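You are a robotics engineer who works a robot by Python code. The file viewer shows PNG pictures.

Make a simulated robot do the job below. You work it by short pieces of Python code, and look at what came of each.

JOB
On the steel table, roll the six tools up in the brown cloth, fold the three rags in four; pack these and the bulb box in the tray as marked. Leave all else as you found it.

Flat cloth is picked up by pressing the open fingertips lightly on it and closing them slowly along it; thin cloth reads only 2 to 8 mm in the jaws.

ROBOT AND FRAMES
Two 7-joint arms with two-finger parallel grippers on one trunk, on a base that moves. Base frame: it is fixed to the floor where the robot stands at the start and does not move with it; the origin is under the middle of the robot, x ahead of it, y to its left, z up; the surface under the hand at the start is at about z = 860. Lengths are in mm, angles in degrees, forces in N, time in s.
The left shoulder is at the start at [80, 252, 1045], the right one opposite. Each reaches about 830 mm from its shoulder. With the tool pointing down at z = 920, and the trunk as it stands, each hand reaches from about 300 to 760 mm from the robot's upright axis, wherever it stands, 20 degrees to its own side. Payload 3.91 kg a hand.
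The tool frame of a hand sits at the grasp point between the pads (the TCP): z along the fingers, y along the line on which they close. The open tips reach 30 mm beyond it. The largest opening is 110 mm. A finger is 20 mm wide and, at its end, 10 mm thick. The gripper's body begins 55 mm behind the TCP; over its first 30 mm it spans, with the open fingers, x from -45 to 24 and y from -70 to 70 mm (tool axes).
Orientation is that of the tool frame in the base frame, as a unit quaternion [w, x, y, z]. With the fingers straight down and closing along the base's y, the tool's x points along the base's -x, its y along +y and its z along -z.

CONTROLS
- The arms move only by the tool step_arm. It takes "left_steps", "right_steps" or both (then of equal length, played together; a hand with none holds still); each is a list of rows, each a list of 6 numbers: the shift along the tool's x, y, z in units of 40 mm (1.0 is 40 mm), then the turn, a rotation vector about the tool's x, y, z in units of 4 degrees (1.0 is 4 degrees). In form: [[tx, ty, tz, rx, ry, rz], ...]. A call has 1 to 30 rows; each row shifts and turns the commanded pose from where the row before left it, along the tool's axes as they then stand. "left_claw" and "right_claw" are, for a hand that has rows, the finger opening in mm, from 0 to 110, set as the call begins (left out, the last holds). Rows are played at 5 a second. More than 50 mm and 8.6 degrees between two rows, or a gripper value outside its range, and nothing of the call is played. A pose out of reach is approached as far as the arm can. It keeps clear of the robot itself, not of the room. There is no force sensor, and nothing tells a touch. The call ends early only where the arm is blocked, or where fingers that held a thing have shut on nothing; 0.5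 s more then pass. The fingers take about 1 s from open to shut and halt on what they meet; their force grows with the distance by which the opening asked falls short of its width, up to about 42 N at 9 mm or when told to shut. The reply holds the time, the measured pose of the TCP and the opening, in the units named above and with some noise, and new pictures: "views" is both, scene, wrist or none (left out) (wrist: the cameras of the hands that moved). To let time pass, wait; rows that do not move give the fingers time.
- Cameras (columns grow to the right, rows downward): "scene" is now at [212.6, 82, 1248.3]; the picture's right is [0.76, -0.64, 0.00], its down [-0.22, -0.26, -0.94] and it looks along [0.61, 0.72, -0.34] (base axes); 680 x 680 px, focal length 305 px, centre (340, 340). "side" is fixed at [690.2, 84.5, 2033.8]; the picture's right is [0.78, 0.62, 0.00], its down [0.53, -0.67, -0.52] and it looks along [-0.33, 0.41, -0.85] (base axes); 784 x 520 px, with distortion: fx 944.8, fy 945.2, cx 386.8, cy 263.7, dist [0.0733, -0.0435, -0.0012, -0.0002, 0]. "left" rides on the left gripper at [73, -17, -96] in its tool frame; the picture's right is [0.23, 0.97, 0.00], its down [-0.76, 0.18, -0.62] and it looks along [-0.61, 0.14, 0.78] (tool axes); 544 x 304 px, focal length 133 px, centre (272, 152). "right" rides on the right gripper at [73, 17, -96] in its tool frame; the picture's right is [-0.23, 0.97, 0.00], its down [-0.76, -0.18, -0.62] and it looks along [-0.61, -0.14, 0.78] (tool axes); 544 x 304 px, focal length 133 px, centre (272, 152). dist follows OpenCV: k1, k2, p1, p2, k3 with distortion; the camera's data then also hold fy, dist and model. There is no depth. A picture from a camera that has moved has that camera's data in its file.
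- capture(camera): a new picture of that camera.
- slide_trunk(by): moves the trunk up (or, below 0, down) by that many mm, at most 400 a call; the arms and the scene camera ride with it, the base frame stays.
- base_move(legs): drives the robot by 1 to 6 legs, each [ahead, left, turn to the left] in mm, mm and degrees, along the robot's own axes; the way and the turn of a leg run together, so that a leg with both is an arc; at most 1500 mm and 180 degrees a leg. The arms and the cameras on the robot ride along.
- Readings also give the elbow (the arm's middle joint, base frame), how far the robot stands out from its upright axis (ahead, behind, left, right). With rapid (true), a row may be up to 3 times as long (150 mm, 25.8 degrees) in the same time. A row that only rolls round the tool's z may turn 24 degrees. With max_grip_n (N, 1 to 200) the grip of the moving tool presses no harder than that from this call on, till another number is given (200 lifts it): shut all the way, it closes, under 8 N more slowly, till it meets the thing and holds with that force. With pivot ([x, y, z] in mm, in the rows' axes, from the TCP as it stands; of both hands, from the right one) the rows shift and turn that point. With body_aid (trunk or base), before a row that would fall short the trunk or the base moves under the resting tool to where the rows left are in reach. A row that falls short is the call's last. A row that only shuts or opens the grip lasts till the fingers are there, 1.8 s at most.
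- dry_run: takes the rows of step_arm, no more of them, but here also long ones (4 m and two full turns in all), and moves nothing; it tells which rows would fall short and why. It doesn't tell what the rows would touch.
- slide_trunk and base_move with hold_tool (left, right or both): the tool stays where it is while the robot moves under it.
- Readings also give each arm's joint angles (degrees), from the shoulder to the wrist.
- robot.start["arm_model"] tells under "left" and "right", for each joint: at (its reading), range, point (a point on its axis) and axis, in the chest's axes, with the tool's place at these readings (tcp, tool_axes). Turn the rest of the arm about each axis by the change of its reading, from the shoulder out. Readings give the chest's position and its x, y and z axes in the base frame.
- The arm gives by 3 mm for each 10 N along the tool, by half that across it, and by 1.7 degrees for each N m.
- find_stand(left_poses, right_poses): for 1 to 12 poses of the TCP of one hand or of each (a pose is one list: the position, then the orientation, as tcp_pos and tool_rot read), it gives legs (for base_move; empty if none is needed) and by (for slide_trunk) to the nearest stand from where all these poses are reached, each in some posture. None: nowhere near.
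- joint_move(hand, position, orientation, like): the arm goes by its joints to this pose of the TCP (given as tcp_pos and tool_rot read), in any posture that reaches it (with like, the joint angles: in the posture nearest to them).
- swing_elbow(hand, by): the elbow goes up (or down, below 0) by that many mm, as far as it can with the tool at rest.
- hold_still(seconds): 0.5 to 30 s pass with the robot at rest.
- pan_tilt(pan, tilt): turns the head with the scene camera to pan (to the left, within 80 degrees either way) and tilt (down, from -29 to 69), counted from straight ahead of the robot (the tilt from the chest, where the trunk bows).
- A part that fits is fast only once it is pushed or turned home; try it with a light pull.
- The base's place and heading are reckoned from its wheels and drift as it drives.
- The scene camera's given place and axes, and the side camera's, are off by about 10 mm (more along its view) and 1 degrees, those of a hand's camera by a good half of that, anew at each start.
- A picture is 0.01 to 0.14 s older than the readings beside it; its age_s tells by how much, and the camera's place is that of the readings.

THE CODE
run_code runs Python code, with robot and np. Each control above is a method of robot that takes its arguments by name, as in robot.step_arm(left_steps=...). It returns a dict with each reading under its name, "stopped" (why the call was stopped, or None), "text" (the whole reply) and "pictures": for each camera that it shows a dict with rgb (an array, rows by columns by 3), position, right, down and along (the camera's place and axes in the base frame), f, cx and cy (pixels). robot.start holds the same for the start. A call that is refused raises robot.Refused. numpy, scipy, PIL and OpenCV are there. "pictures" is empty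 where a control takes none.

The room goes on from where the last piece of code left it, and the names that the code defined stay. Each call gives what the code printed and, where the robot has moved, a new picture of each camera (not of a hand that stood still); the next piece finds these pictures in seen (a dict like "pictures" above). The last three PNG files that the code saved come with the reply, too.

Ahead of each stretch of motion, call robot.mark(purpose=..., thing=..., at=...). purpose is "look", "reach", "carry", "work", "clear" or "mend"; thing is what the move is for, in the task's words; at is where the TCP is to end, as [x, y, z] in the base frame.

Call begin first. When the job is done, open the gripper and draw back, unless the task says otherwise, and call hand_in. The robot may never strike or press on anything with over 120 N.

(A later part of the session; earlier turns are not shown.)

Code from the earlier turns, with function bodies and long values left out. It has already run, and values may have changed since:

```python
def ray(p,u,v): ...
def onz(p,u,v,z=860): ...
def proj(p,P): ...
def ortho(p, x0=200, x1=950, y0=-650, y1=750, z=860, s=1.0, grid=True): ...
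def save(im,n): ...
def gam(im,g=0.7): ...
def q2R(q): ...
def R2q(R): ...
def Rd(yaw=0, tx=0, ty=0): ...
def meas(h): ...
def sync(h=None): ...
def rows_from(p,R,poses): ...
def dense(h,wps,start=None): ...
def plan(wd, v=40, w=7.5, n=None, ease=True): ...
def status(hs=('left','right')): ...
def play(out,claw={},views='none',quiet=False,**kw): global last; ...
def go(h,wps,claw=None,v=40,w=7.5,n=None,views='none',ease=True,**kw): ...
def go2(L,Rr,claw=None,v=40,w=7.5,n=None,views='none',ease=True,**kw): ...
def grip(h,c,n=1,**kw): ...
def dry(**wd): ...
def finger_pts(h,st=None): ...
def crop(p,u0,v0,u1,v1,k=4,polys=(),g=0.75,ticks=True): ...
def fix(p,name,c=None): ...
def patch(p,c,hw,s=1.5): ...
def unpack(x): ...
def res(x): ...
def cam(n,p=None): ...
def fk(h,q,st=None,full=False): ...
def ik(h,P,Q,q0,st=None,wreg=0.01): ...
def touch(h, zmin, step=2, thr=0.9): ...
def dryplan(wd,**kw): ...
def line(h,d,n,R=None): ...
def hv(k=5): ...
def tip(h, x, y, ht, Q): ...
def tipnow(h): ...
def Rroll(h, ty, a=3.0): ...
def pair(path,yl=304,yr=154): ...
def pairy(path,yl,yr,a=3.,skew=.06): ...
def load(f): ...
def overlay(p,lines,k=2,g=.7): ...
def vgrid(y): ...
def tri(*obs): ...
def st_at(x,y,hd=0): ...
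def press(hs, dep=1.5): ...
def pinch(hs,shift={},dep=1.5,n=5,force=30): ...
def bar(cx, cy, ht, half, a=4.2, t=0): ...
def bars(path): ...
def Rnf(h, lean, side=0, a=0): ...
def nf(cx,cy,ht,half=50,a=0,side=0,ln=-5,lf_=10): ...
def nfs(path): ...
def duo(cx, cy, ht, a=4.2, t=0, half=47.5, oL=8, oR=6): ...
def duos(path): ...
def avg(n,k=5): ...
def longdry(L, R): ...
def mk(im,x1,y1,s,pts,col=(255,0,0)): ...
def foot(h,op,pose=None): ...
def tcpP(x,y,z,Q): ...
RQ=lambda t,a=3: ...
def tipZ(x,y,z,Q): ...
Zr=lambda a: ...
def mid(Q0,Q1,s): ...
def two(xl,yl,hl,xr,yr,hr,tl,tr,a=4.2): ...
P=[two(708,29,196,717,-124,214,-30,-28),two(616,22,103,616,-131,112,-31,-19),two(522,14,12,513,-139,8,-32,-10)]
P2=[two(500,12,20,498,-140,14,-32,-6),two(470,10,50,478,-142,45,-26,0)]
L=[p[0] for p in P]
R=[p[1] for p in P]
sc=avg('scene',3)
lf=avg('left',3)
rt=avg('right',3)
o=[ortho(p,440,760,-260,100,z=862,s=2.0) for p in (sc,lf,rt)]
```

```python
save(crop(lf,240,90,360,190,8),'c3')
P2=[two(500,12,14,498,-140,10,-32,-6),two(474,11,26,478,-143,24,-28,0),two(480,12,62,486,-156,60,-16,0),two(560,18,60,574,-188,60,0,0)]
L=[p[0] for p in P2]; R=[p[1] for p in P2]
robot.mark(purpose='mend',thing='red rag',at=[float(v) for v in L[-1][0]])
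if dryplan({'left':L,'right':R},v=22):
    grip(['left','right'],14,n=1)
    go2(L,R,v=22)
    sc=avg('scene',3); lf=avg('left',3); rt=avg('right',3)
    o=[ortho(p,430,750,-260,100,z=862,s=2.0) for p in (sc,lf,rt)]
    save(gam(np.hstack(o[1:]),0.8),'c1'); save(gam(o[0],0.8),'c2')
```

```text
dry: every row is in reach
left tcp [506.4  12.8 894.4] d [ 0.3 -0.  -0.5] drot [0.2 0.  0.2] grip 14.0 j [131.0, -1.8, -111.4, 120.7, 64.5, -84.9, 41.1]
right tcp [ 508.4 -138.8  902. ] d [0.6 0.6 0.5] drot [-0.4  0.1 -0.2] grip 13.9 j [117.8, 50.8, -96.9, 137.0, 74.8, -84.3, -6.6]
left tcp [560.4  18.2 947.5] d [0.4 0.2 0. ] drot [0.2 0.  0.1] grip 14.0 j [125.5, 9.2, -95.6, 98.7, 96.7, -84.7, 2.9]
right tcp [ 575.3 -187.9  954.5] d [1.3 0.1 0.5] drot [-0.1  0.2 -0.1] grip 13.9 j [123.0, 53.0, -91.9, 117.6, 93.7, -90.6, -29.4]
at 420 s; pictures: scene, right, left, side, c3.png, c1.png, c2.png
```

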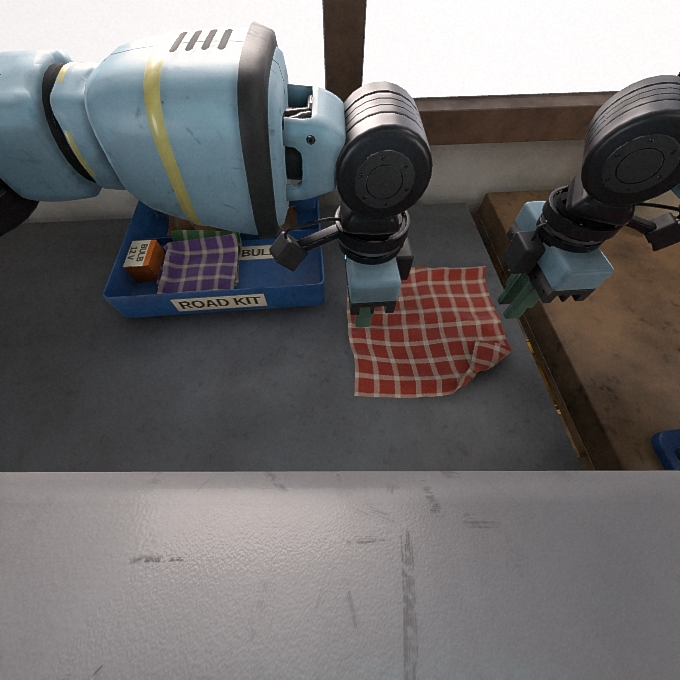

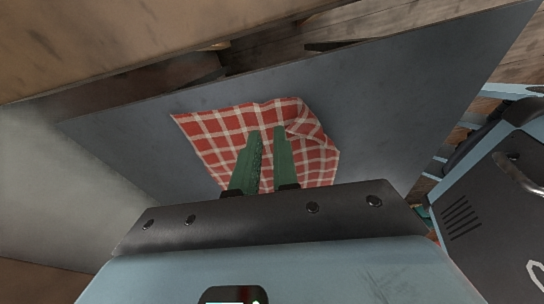

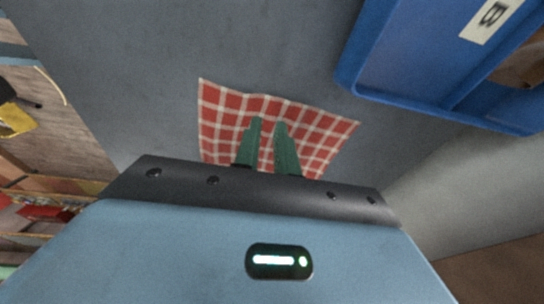

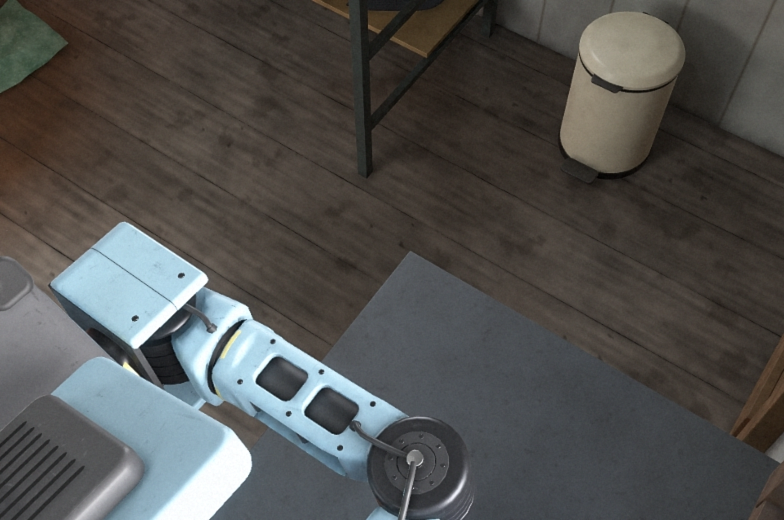

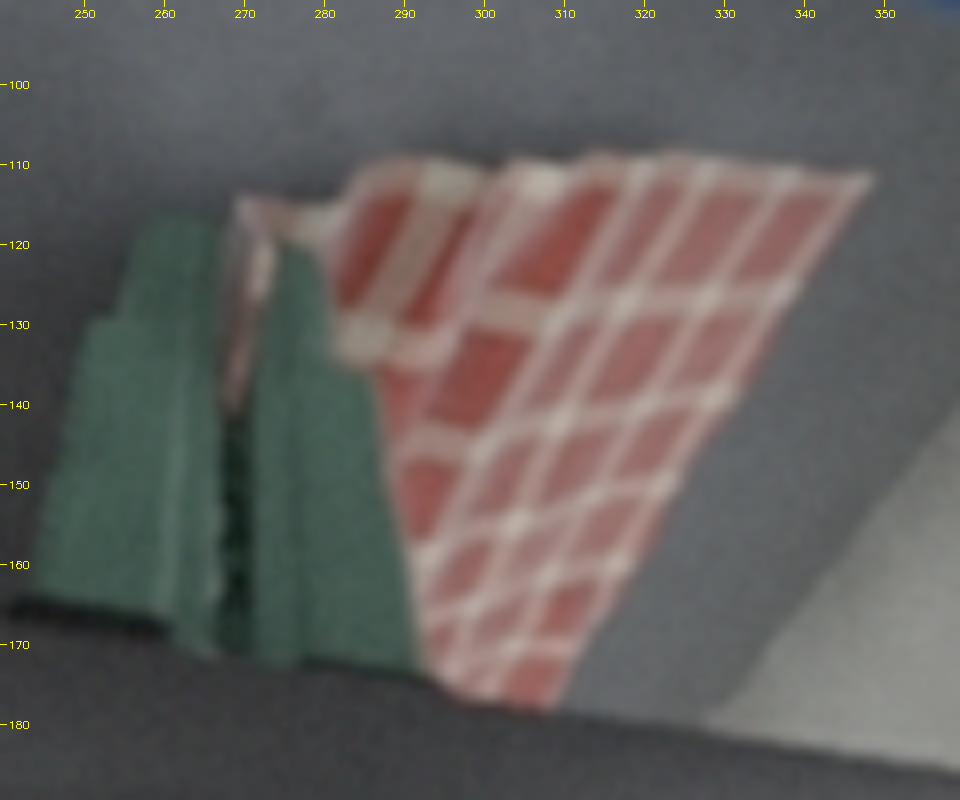

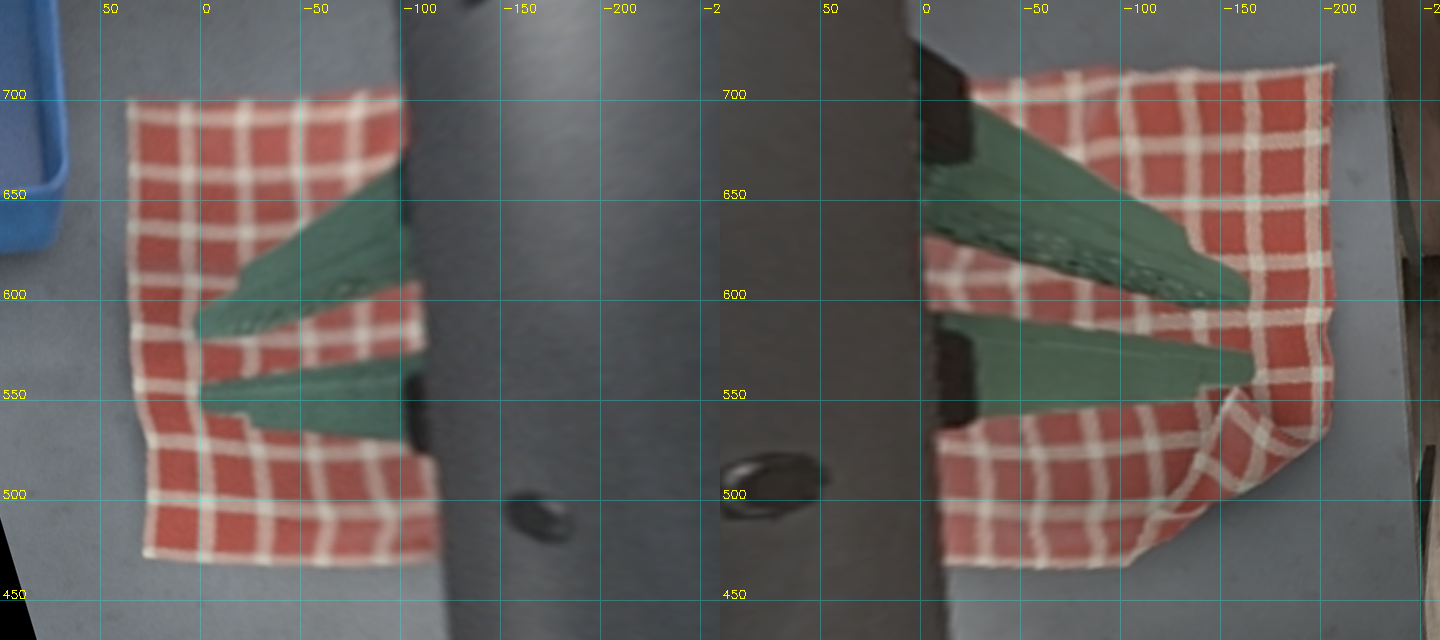

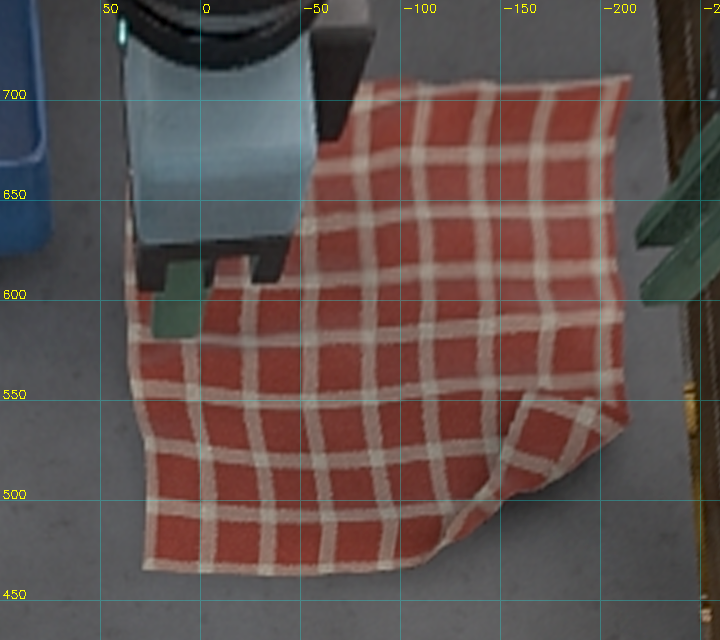

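```python
Lp=tip('left',586,20,8,Rroll('left',0,2.4)); Rp=tip('right',595,-191,8,Rroll('right',0,2.4))
Lm=tip('left',581,20,34,Rroll('left',0,2.8)); Rm=tip('right',591,-191,34,Rroll('right',0,2.8))
robot.mark(purpose='reach',thing='red rag',at=[float(v) for v in Lp[0]])
go2([Lm,Lp],[Rm,Rp],claw=30,v=18)
lf=avg('left',3); rt=avg('right',3)
a=mk(ortho(lf,510,670,-60,80,z=862,s=4.0),670,80,4,foot('left',30)); b=mk(ortho(rt,510,670,-250,-110,z=862,s=4.0),670,-110,4,foot('right',30))
save(gam(np.hstack([a,b]),0.8),'c1')
```

```text
left tcp [586.2  20.  894.8] d [ 0.2  0.  -0.7] drot [ 0.2 -0.1  0.4] grip 30.0 j [120.1, 8.2, -99.7, 92.8, 91.8, -80.8, -3.1]
right tcp [ 595.9 -190.4  901.9] d [ 0.9  0.6 -0.1] drot [-0.2  0.2  0.4] grip 29.9 j [116.7, 51.2, -94.7, 112.7, 87.4, -85.4, -31.0]
at 422 s; pictures: scene, right, left, side, c1.png
```

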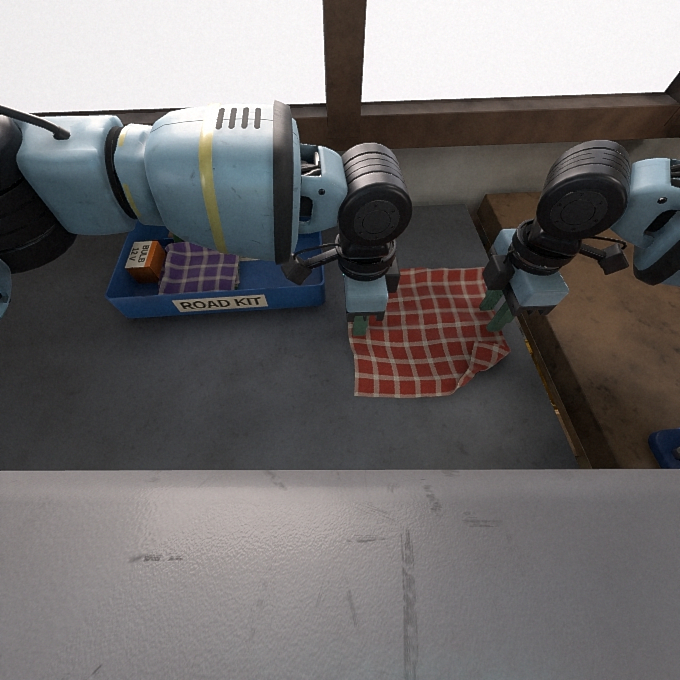

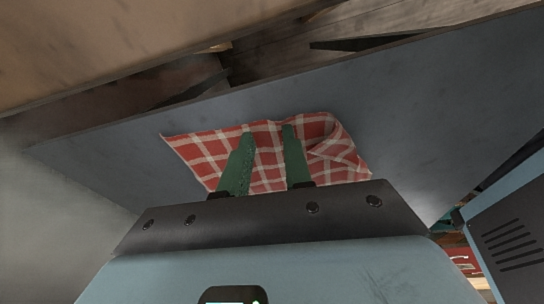

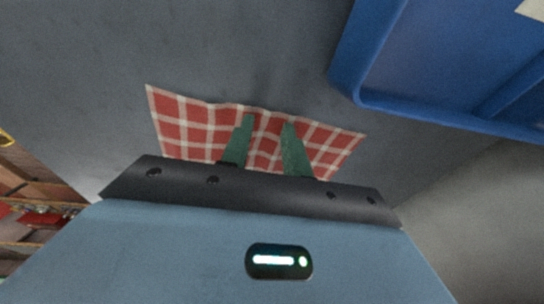

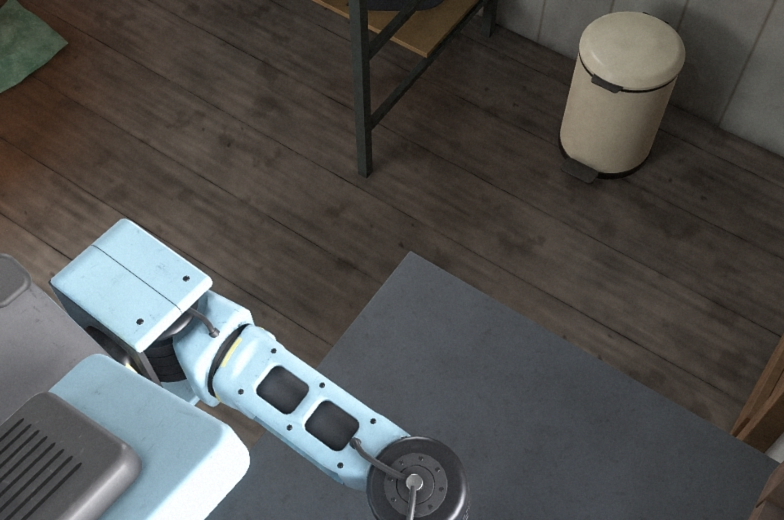

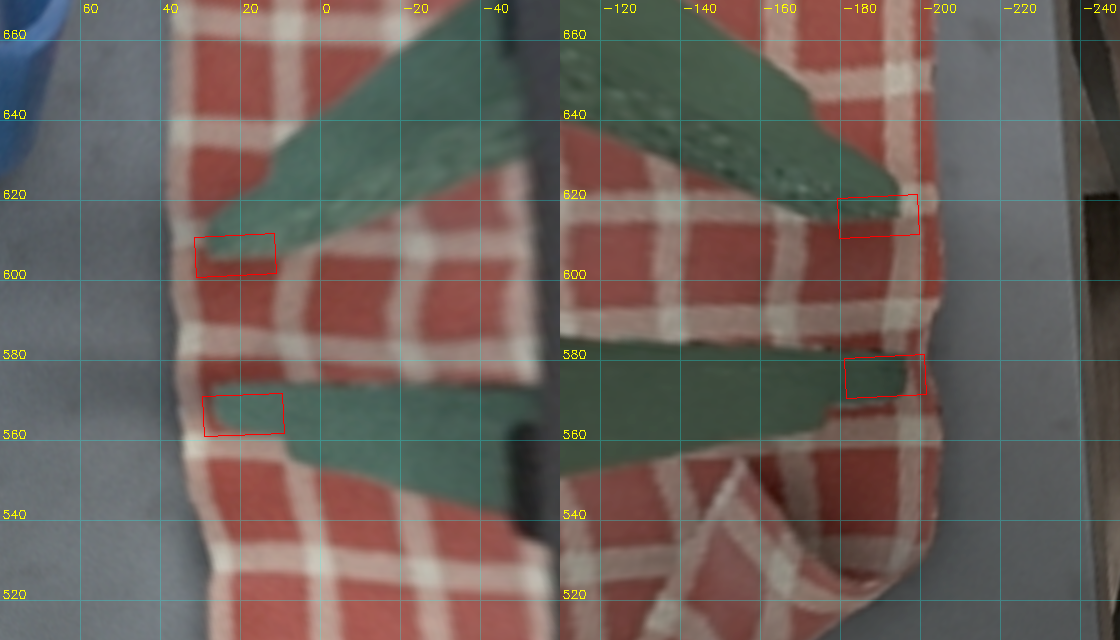

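```python
Lp=tip('left',585,22,1.5,Rroll('left',0,2.4)); Rp=tip('right',592,-191,3.5,Rroll('right',0,2.4))
robot.mark(purpose='reach',thing='red rag',at=[float(v) for v in Lp[0]])
go2([Lp],[Rp],n=2)
touch(['left','right'],882,2,1.4)
pinch(['left','right'],dep=2.3)
hv(4)
```

```text
left tcp [585.2  22.2 888.1] d [ 0.2  0.2 -0.9] drot [ 0.2 -0.1 -0.1] grip 30.0 j [119.5, 8.6, -100.1, 93.3, 91.1, -80.3, -3.4]
right tcp [ 592.5 -190.5  897.9] d [0.5 0.5 0.4] drot [-0.1  0.1  0.2] grip 29.9 j [116.3, 51.5, -94.8, 113.4, 86.8, -85.0, -30.4]
  z [('left', np.float64(887.0), np.float64(887.4)), ('right', np.float64(895.5), np.float64(896.1))]
  z [('left', np.float64(885.0), np.float64(887.1)), ('right', np.float64(893.5), np.float64(896.0))]
left tcp [584.6  22.1 887.3] d [-0.4  0.1  2.5] drot [-0.1 -0.2  0. ] grip 2.3 j [119.3, 8.7, -100.0, 93.4, 90.7, -80.0, -3.2]
right tcp [ 592.4 -190.4  895.9] d [0.4 0.6 2.2] drot [ 0.1 -0.4 -0.3] grip 2.3 j [115.8, 51.7, -94.7, 113.7, 86.2, -84.5, -29.8]
at 427 s; pictures: scene, right, left, side, c1.png
```

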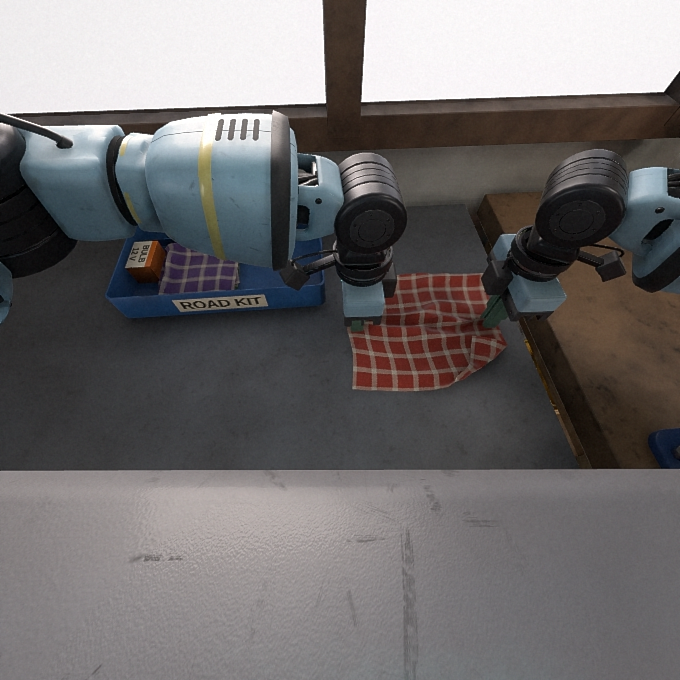

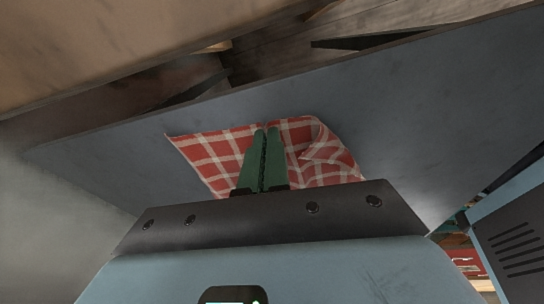

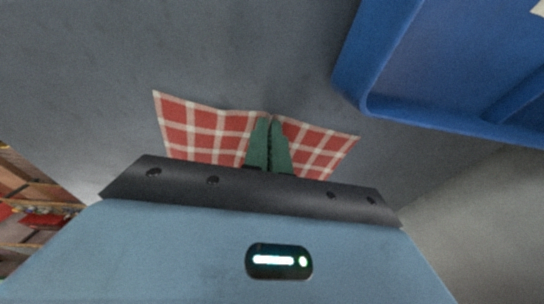

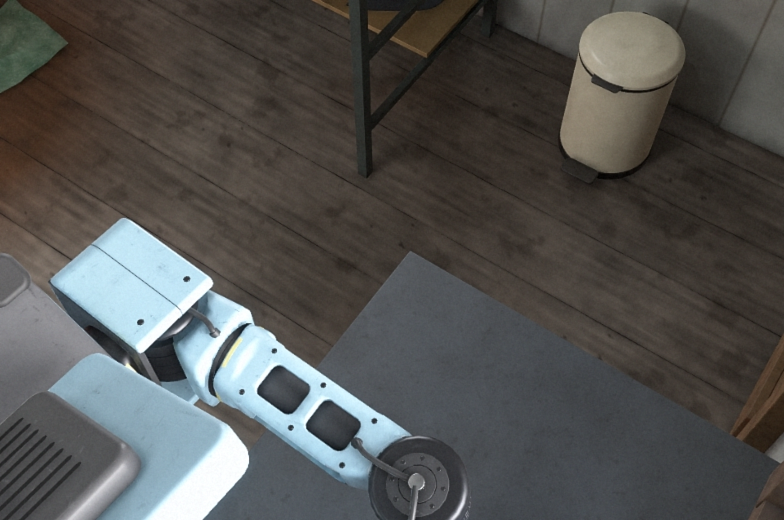

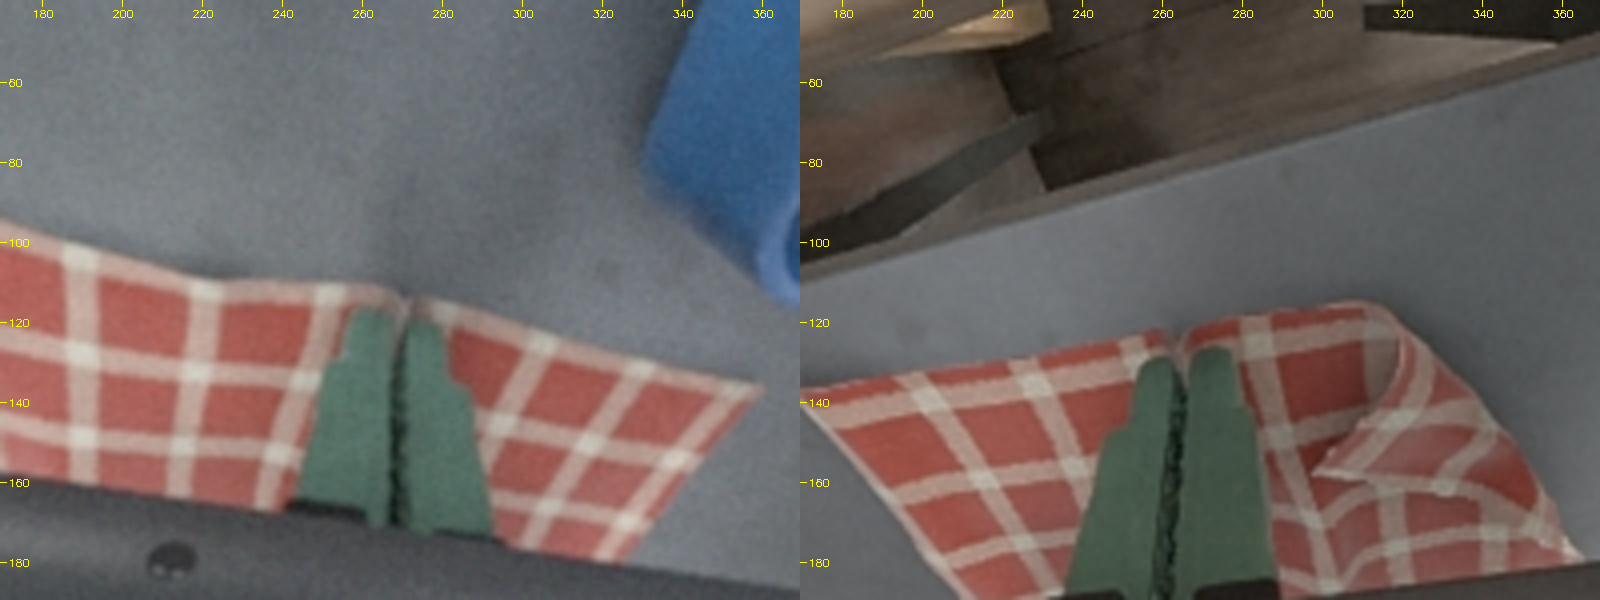

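```python
L,R=bars([(582,-85,35,107,2.6,0),(535,-85,105,107.5,3.4,2),(460,-84,140,108,4.2,6)])
robot.mark(purpose='work',thing='red rag',at=[float(v) for v in L[-1][0]])
if dryplan({'left':L,'right':R},v=24):
    go2(L,R,v=24)
    sc=avg('scene',3); lf=avg('left',3); rt=avg('right',3)
    save(crop(sc,300,280,640,480,3),'c1'); save(np.vstack([crop(lf,150,20,400,200,4),crop(rt,150,20,400,200,4)]),'c2')
```

```text
dry: every row is in reach
left tcp [ 455.2   23.9 1026.6] d [-0.  -0.  -0.7] drot [ 0.2 -0.1  0.2] grip 2.3 j [132.6, 10.6, -87.0, 112.9, 111.2, -87.9, 16.8]
right tcp [ 471.  -191.  1033.6] d [-0.   0.5 -0.2] drot [ 0.1 -0.2 -0.2] grip 2.3 j [132.6, 59.2, -85.8, 132.5, 112.6, -98.9, -18.5]
at 431 s; pictures: scene, right, left, side, c1.png, c2.png
```

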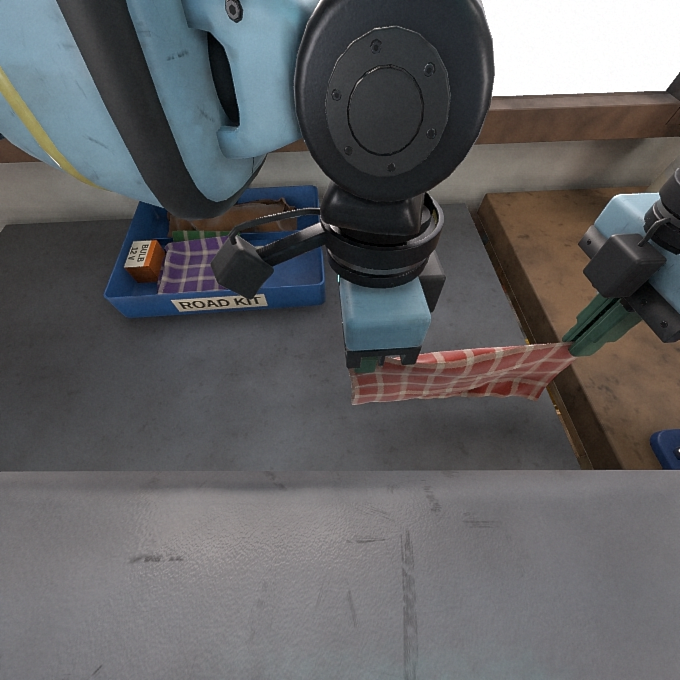

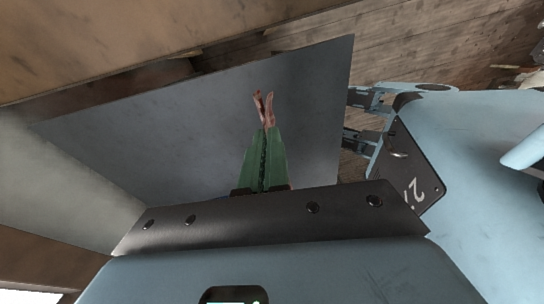

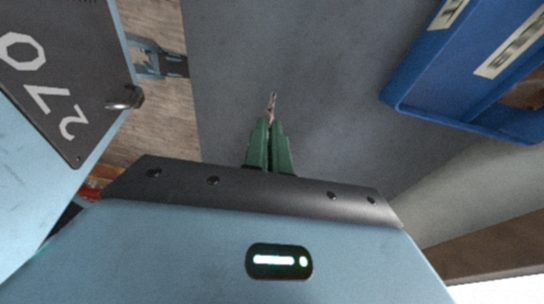

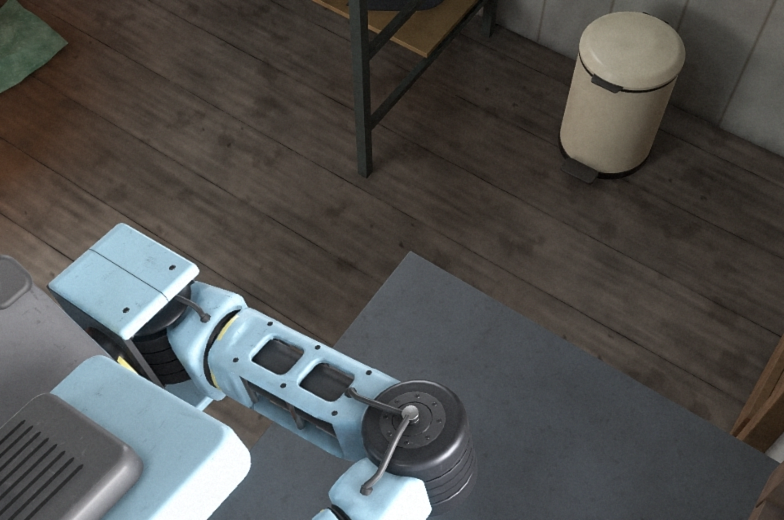

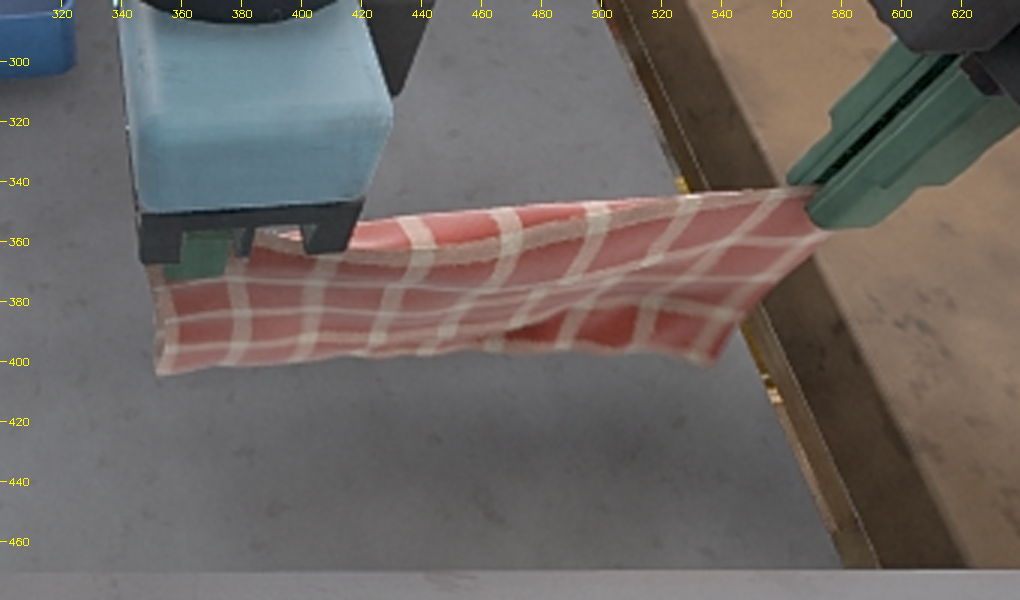

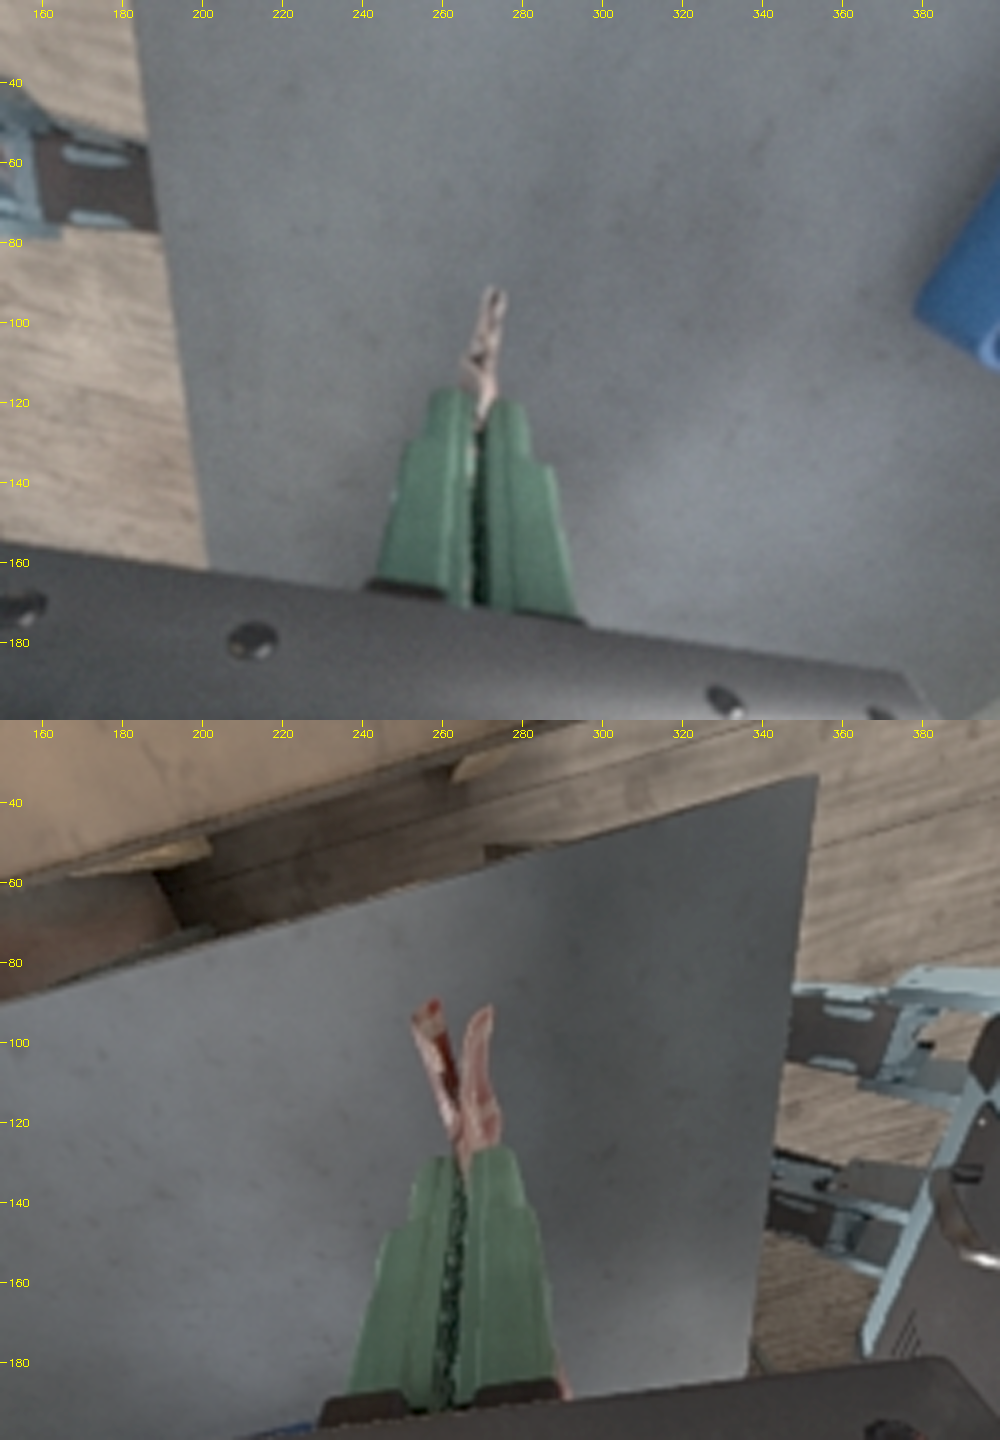

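```python
path=[(478,-83,118,108,4.2,9),(496,-81.5,104,108,4.2,14),(534,-78.5,70,108,4.2,22),(573,-76,32,108,4.2,29),(596,-74,10,108,4.2,33)]
rel=[(599,-74,11,108,4.2,33),(616,-72.5,14,108,4.2,31),(628,-72,30,108,4.2,24),(622,-72,60,106,4.2,14)]
L,R=bars(path); L2,R2=bars(rel)
robot.mark(purpose='work',thing='red rag',at=[float(v) for v in L[-1][0]])
if dryplan({'left':L+L2,'right':R+R2},v=20):
    go2(L,R,v=18)
    sc=avg('scene',3); lf=avg('left',3); rt=avg('right',3)
    save(crop(sc,300,280,640,480,3),'c1'); save(np.vstack([crop(lf,100,20,400,200,3.5),crop(rt,150,20,450,200,3.5)]),'c2')
```

```text
dry: every row is in reach
left tcp [604.2  35.  891.9] d [-0.2  0.1 -0.8] drot [ 0.  -0.1 -0.1] grip 2.3 j [112.0, 3.4, -93.0, 62.3, 115.6, -99.1, -25.8]
right tcp [ 620.3 -180.4  899.2] d [0.1 0.1 0. ] drot [-0. -0. -0.] grip 2.3 j [115.2, 33.9, -96.4, 78.3, 111.0, -106.7, -47.7]
at 435 s; pictures: scene, right, left, side, c1.png, c2.png
```

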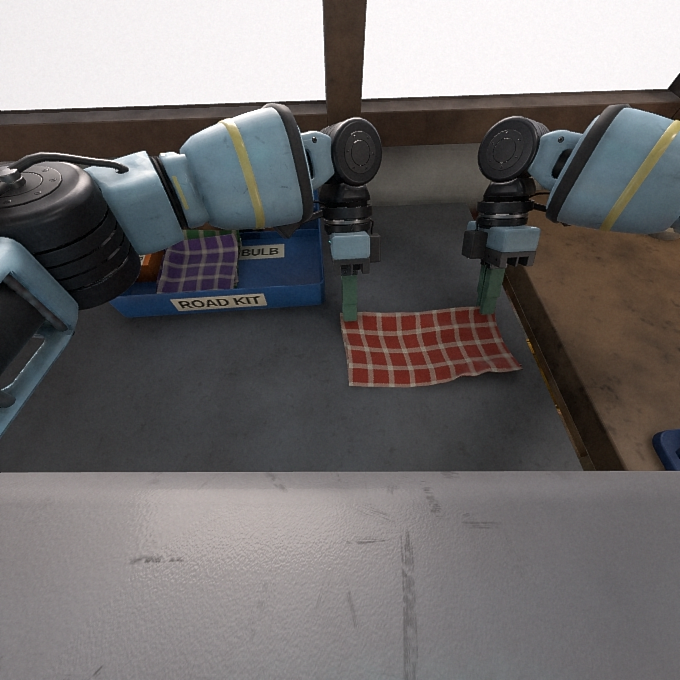

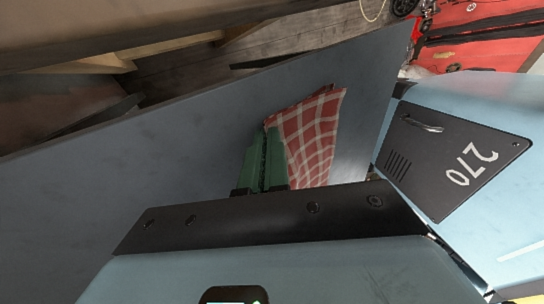

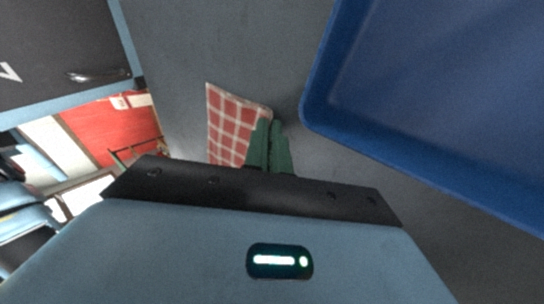

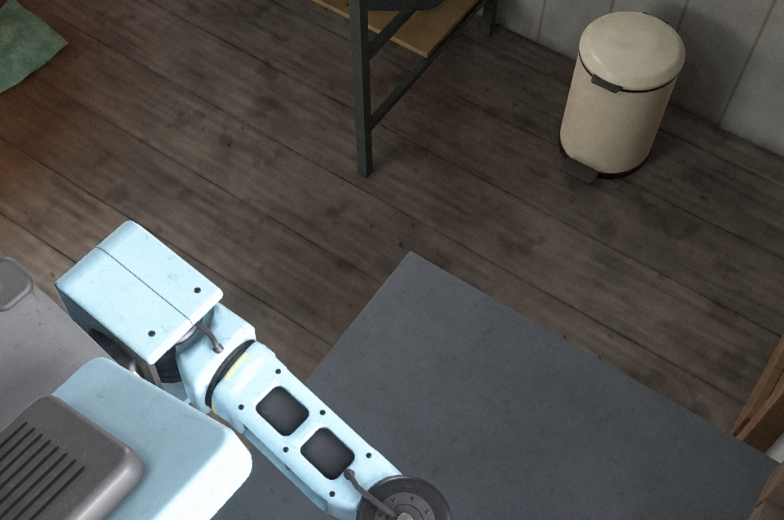

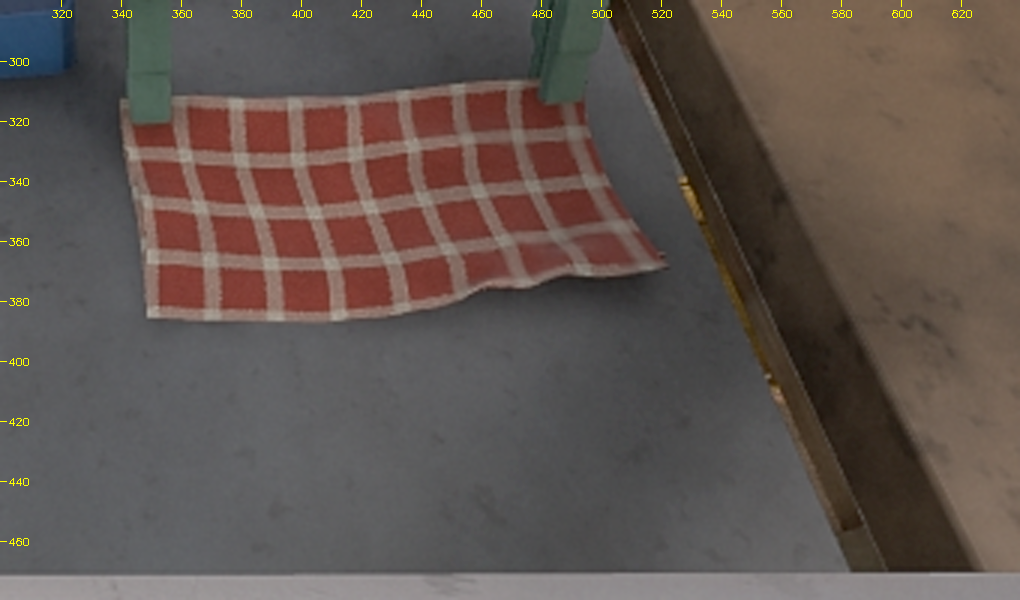

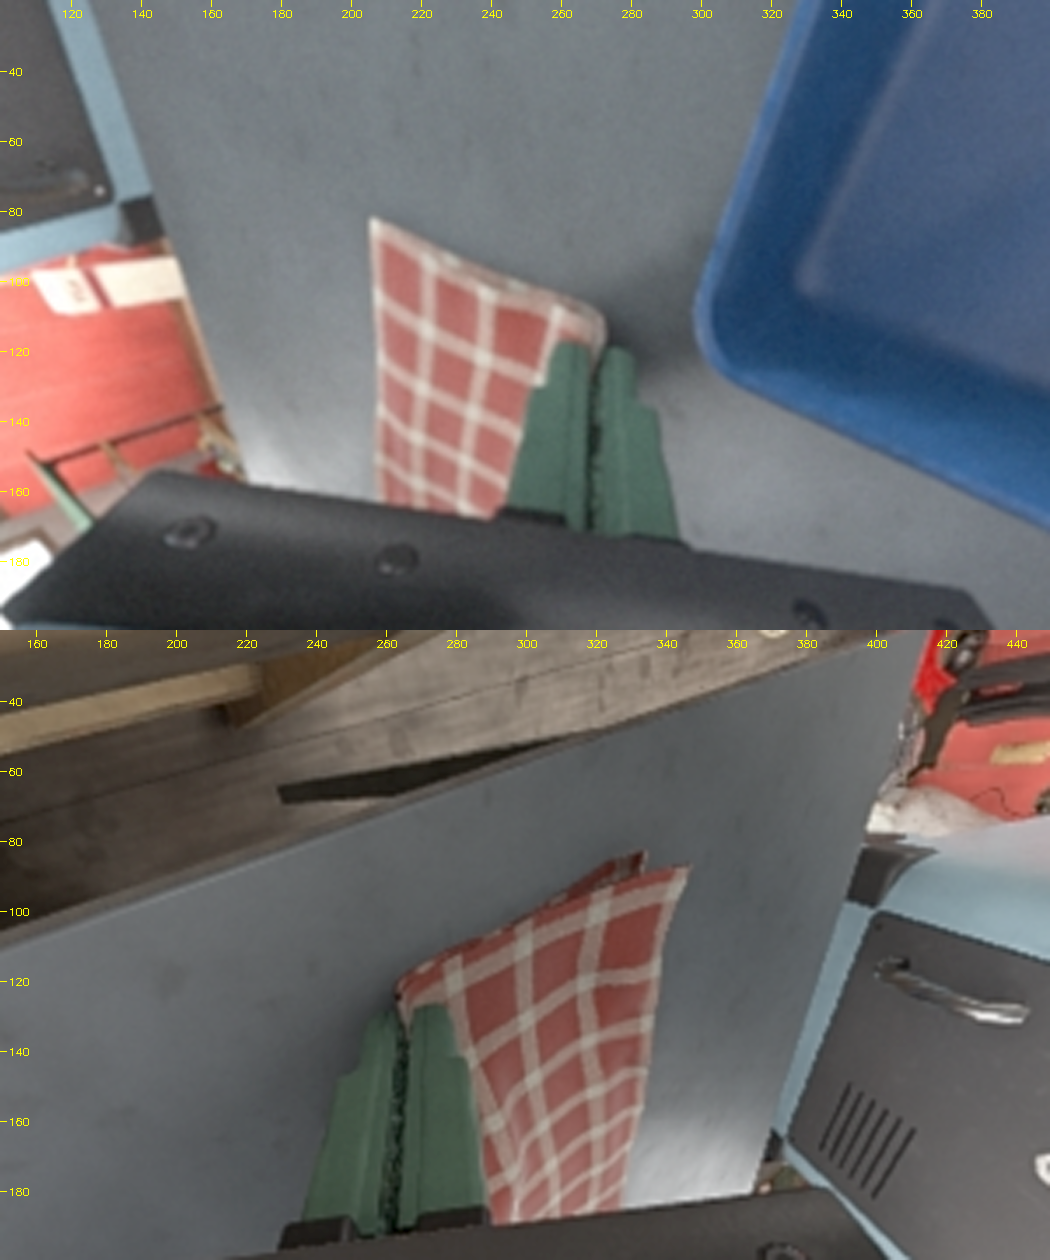

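```python
sc=avg('scene',8); rt=avg('right',8)
save(crop(sc,420,330,540,400,9),'c1'); save(crop(rt,280,65,370,150,10),'c2')
print('top',tri((sc,522,368.5),(rt,346,87))); print('bottom',tri((sc,520.5,364),(rt,333.5,82.5)))
print(onz(rt,333.5,82.5,862),onz(rt,346,87,862),onz(sc,349,385,862))
```

```text
top (array([ 497.61, -205.76,  883.64]), [array([-0.9, -0.2]), array([ 0.7, -0.9])])
bottom (array([ 508.88, -212.25,  874.34]), [array([-0.6, -0.1]), array([ 0.4, -0.6])])
[ 493.22 -207.65  862.  ] [ 465.22 -195.79  862.  ] [480.94  35.43 862.  ]
at 435 s; pictures: c1.png, c2.png
```

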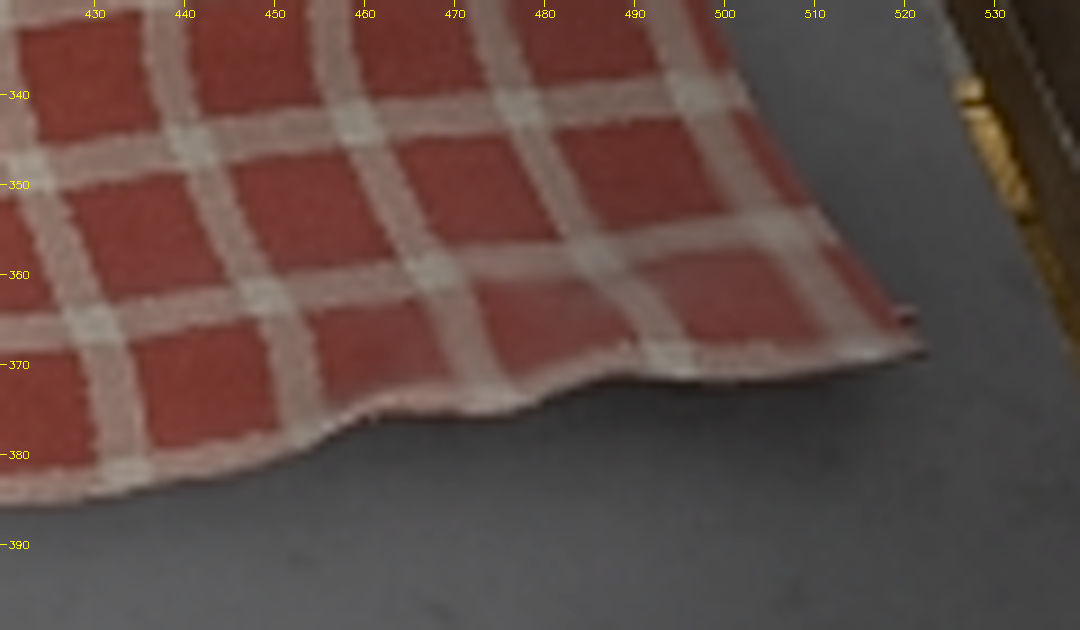

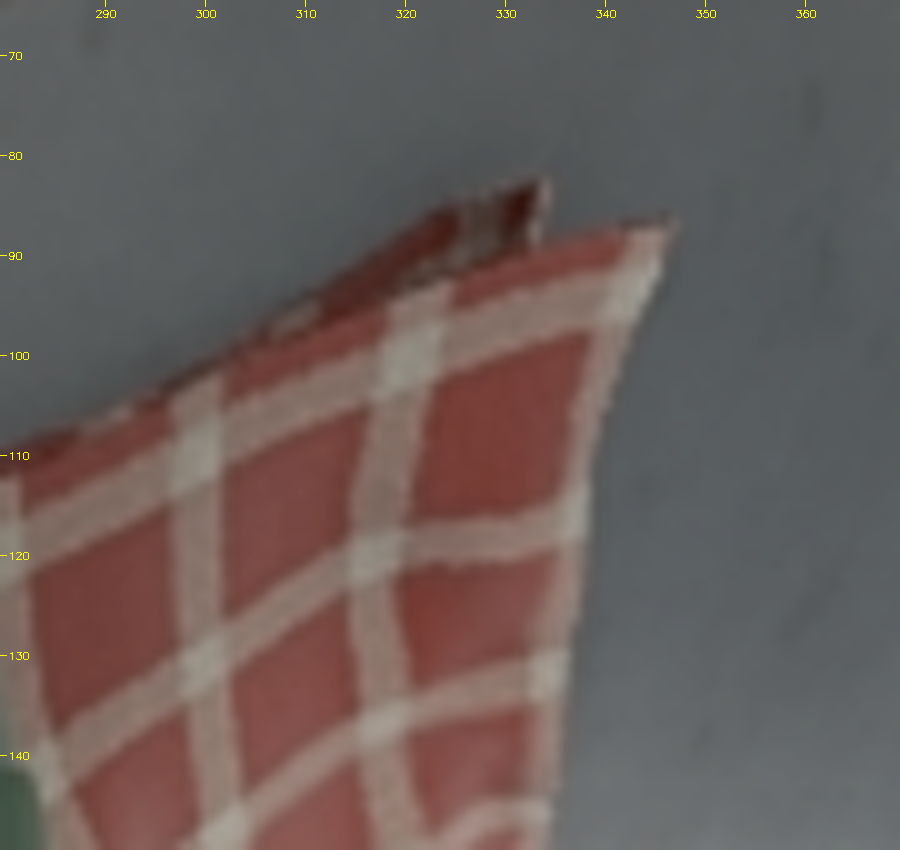

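```python
L,R=bars([(615,-72.5,9,108,4.2,31)])
robot.mark(purpose='work',thing='red rag',at=[float(v) for v in L[-1][0]])
go2(L,R,n=3)
sc=avg('scene',6); rt=avg('right',6)
save(crop(sc,410,310,540,390,8),'c1'); save(crop(rt,280,65,370,150,10),'c2')
```

```text
left tcp [622.1  36.3 892. ] d [-0.4 -0.  -0.2] drot [-0.1 -0.2  0.1] grip 2.3 j [112.5, 2.0, -92.9, 58.2, 113.7, -99.5, -28.5]
right tcp [ 639.1 -178.5  899.2] d [0.8 0.6 0.5] drot [-0.1  0.3 -0. ] grip 2.3 j [115.3, 31.8, -95.9, 73.9, 109.3, -106.7, -50.1]
at 436 s; pictures: scene, right, left, side, c1.png, c2.png
```

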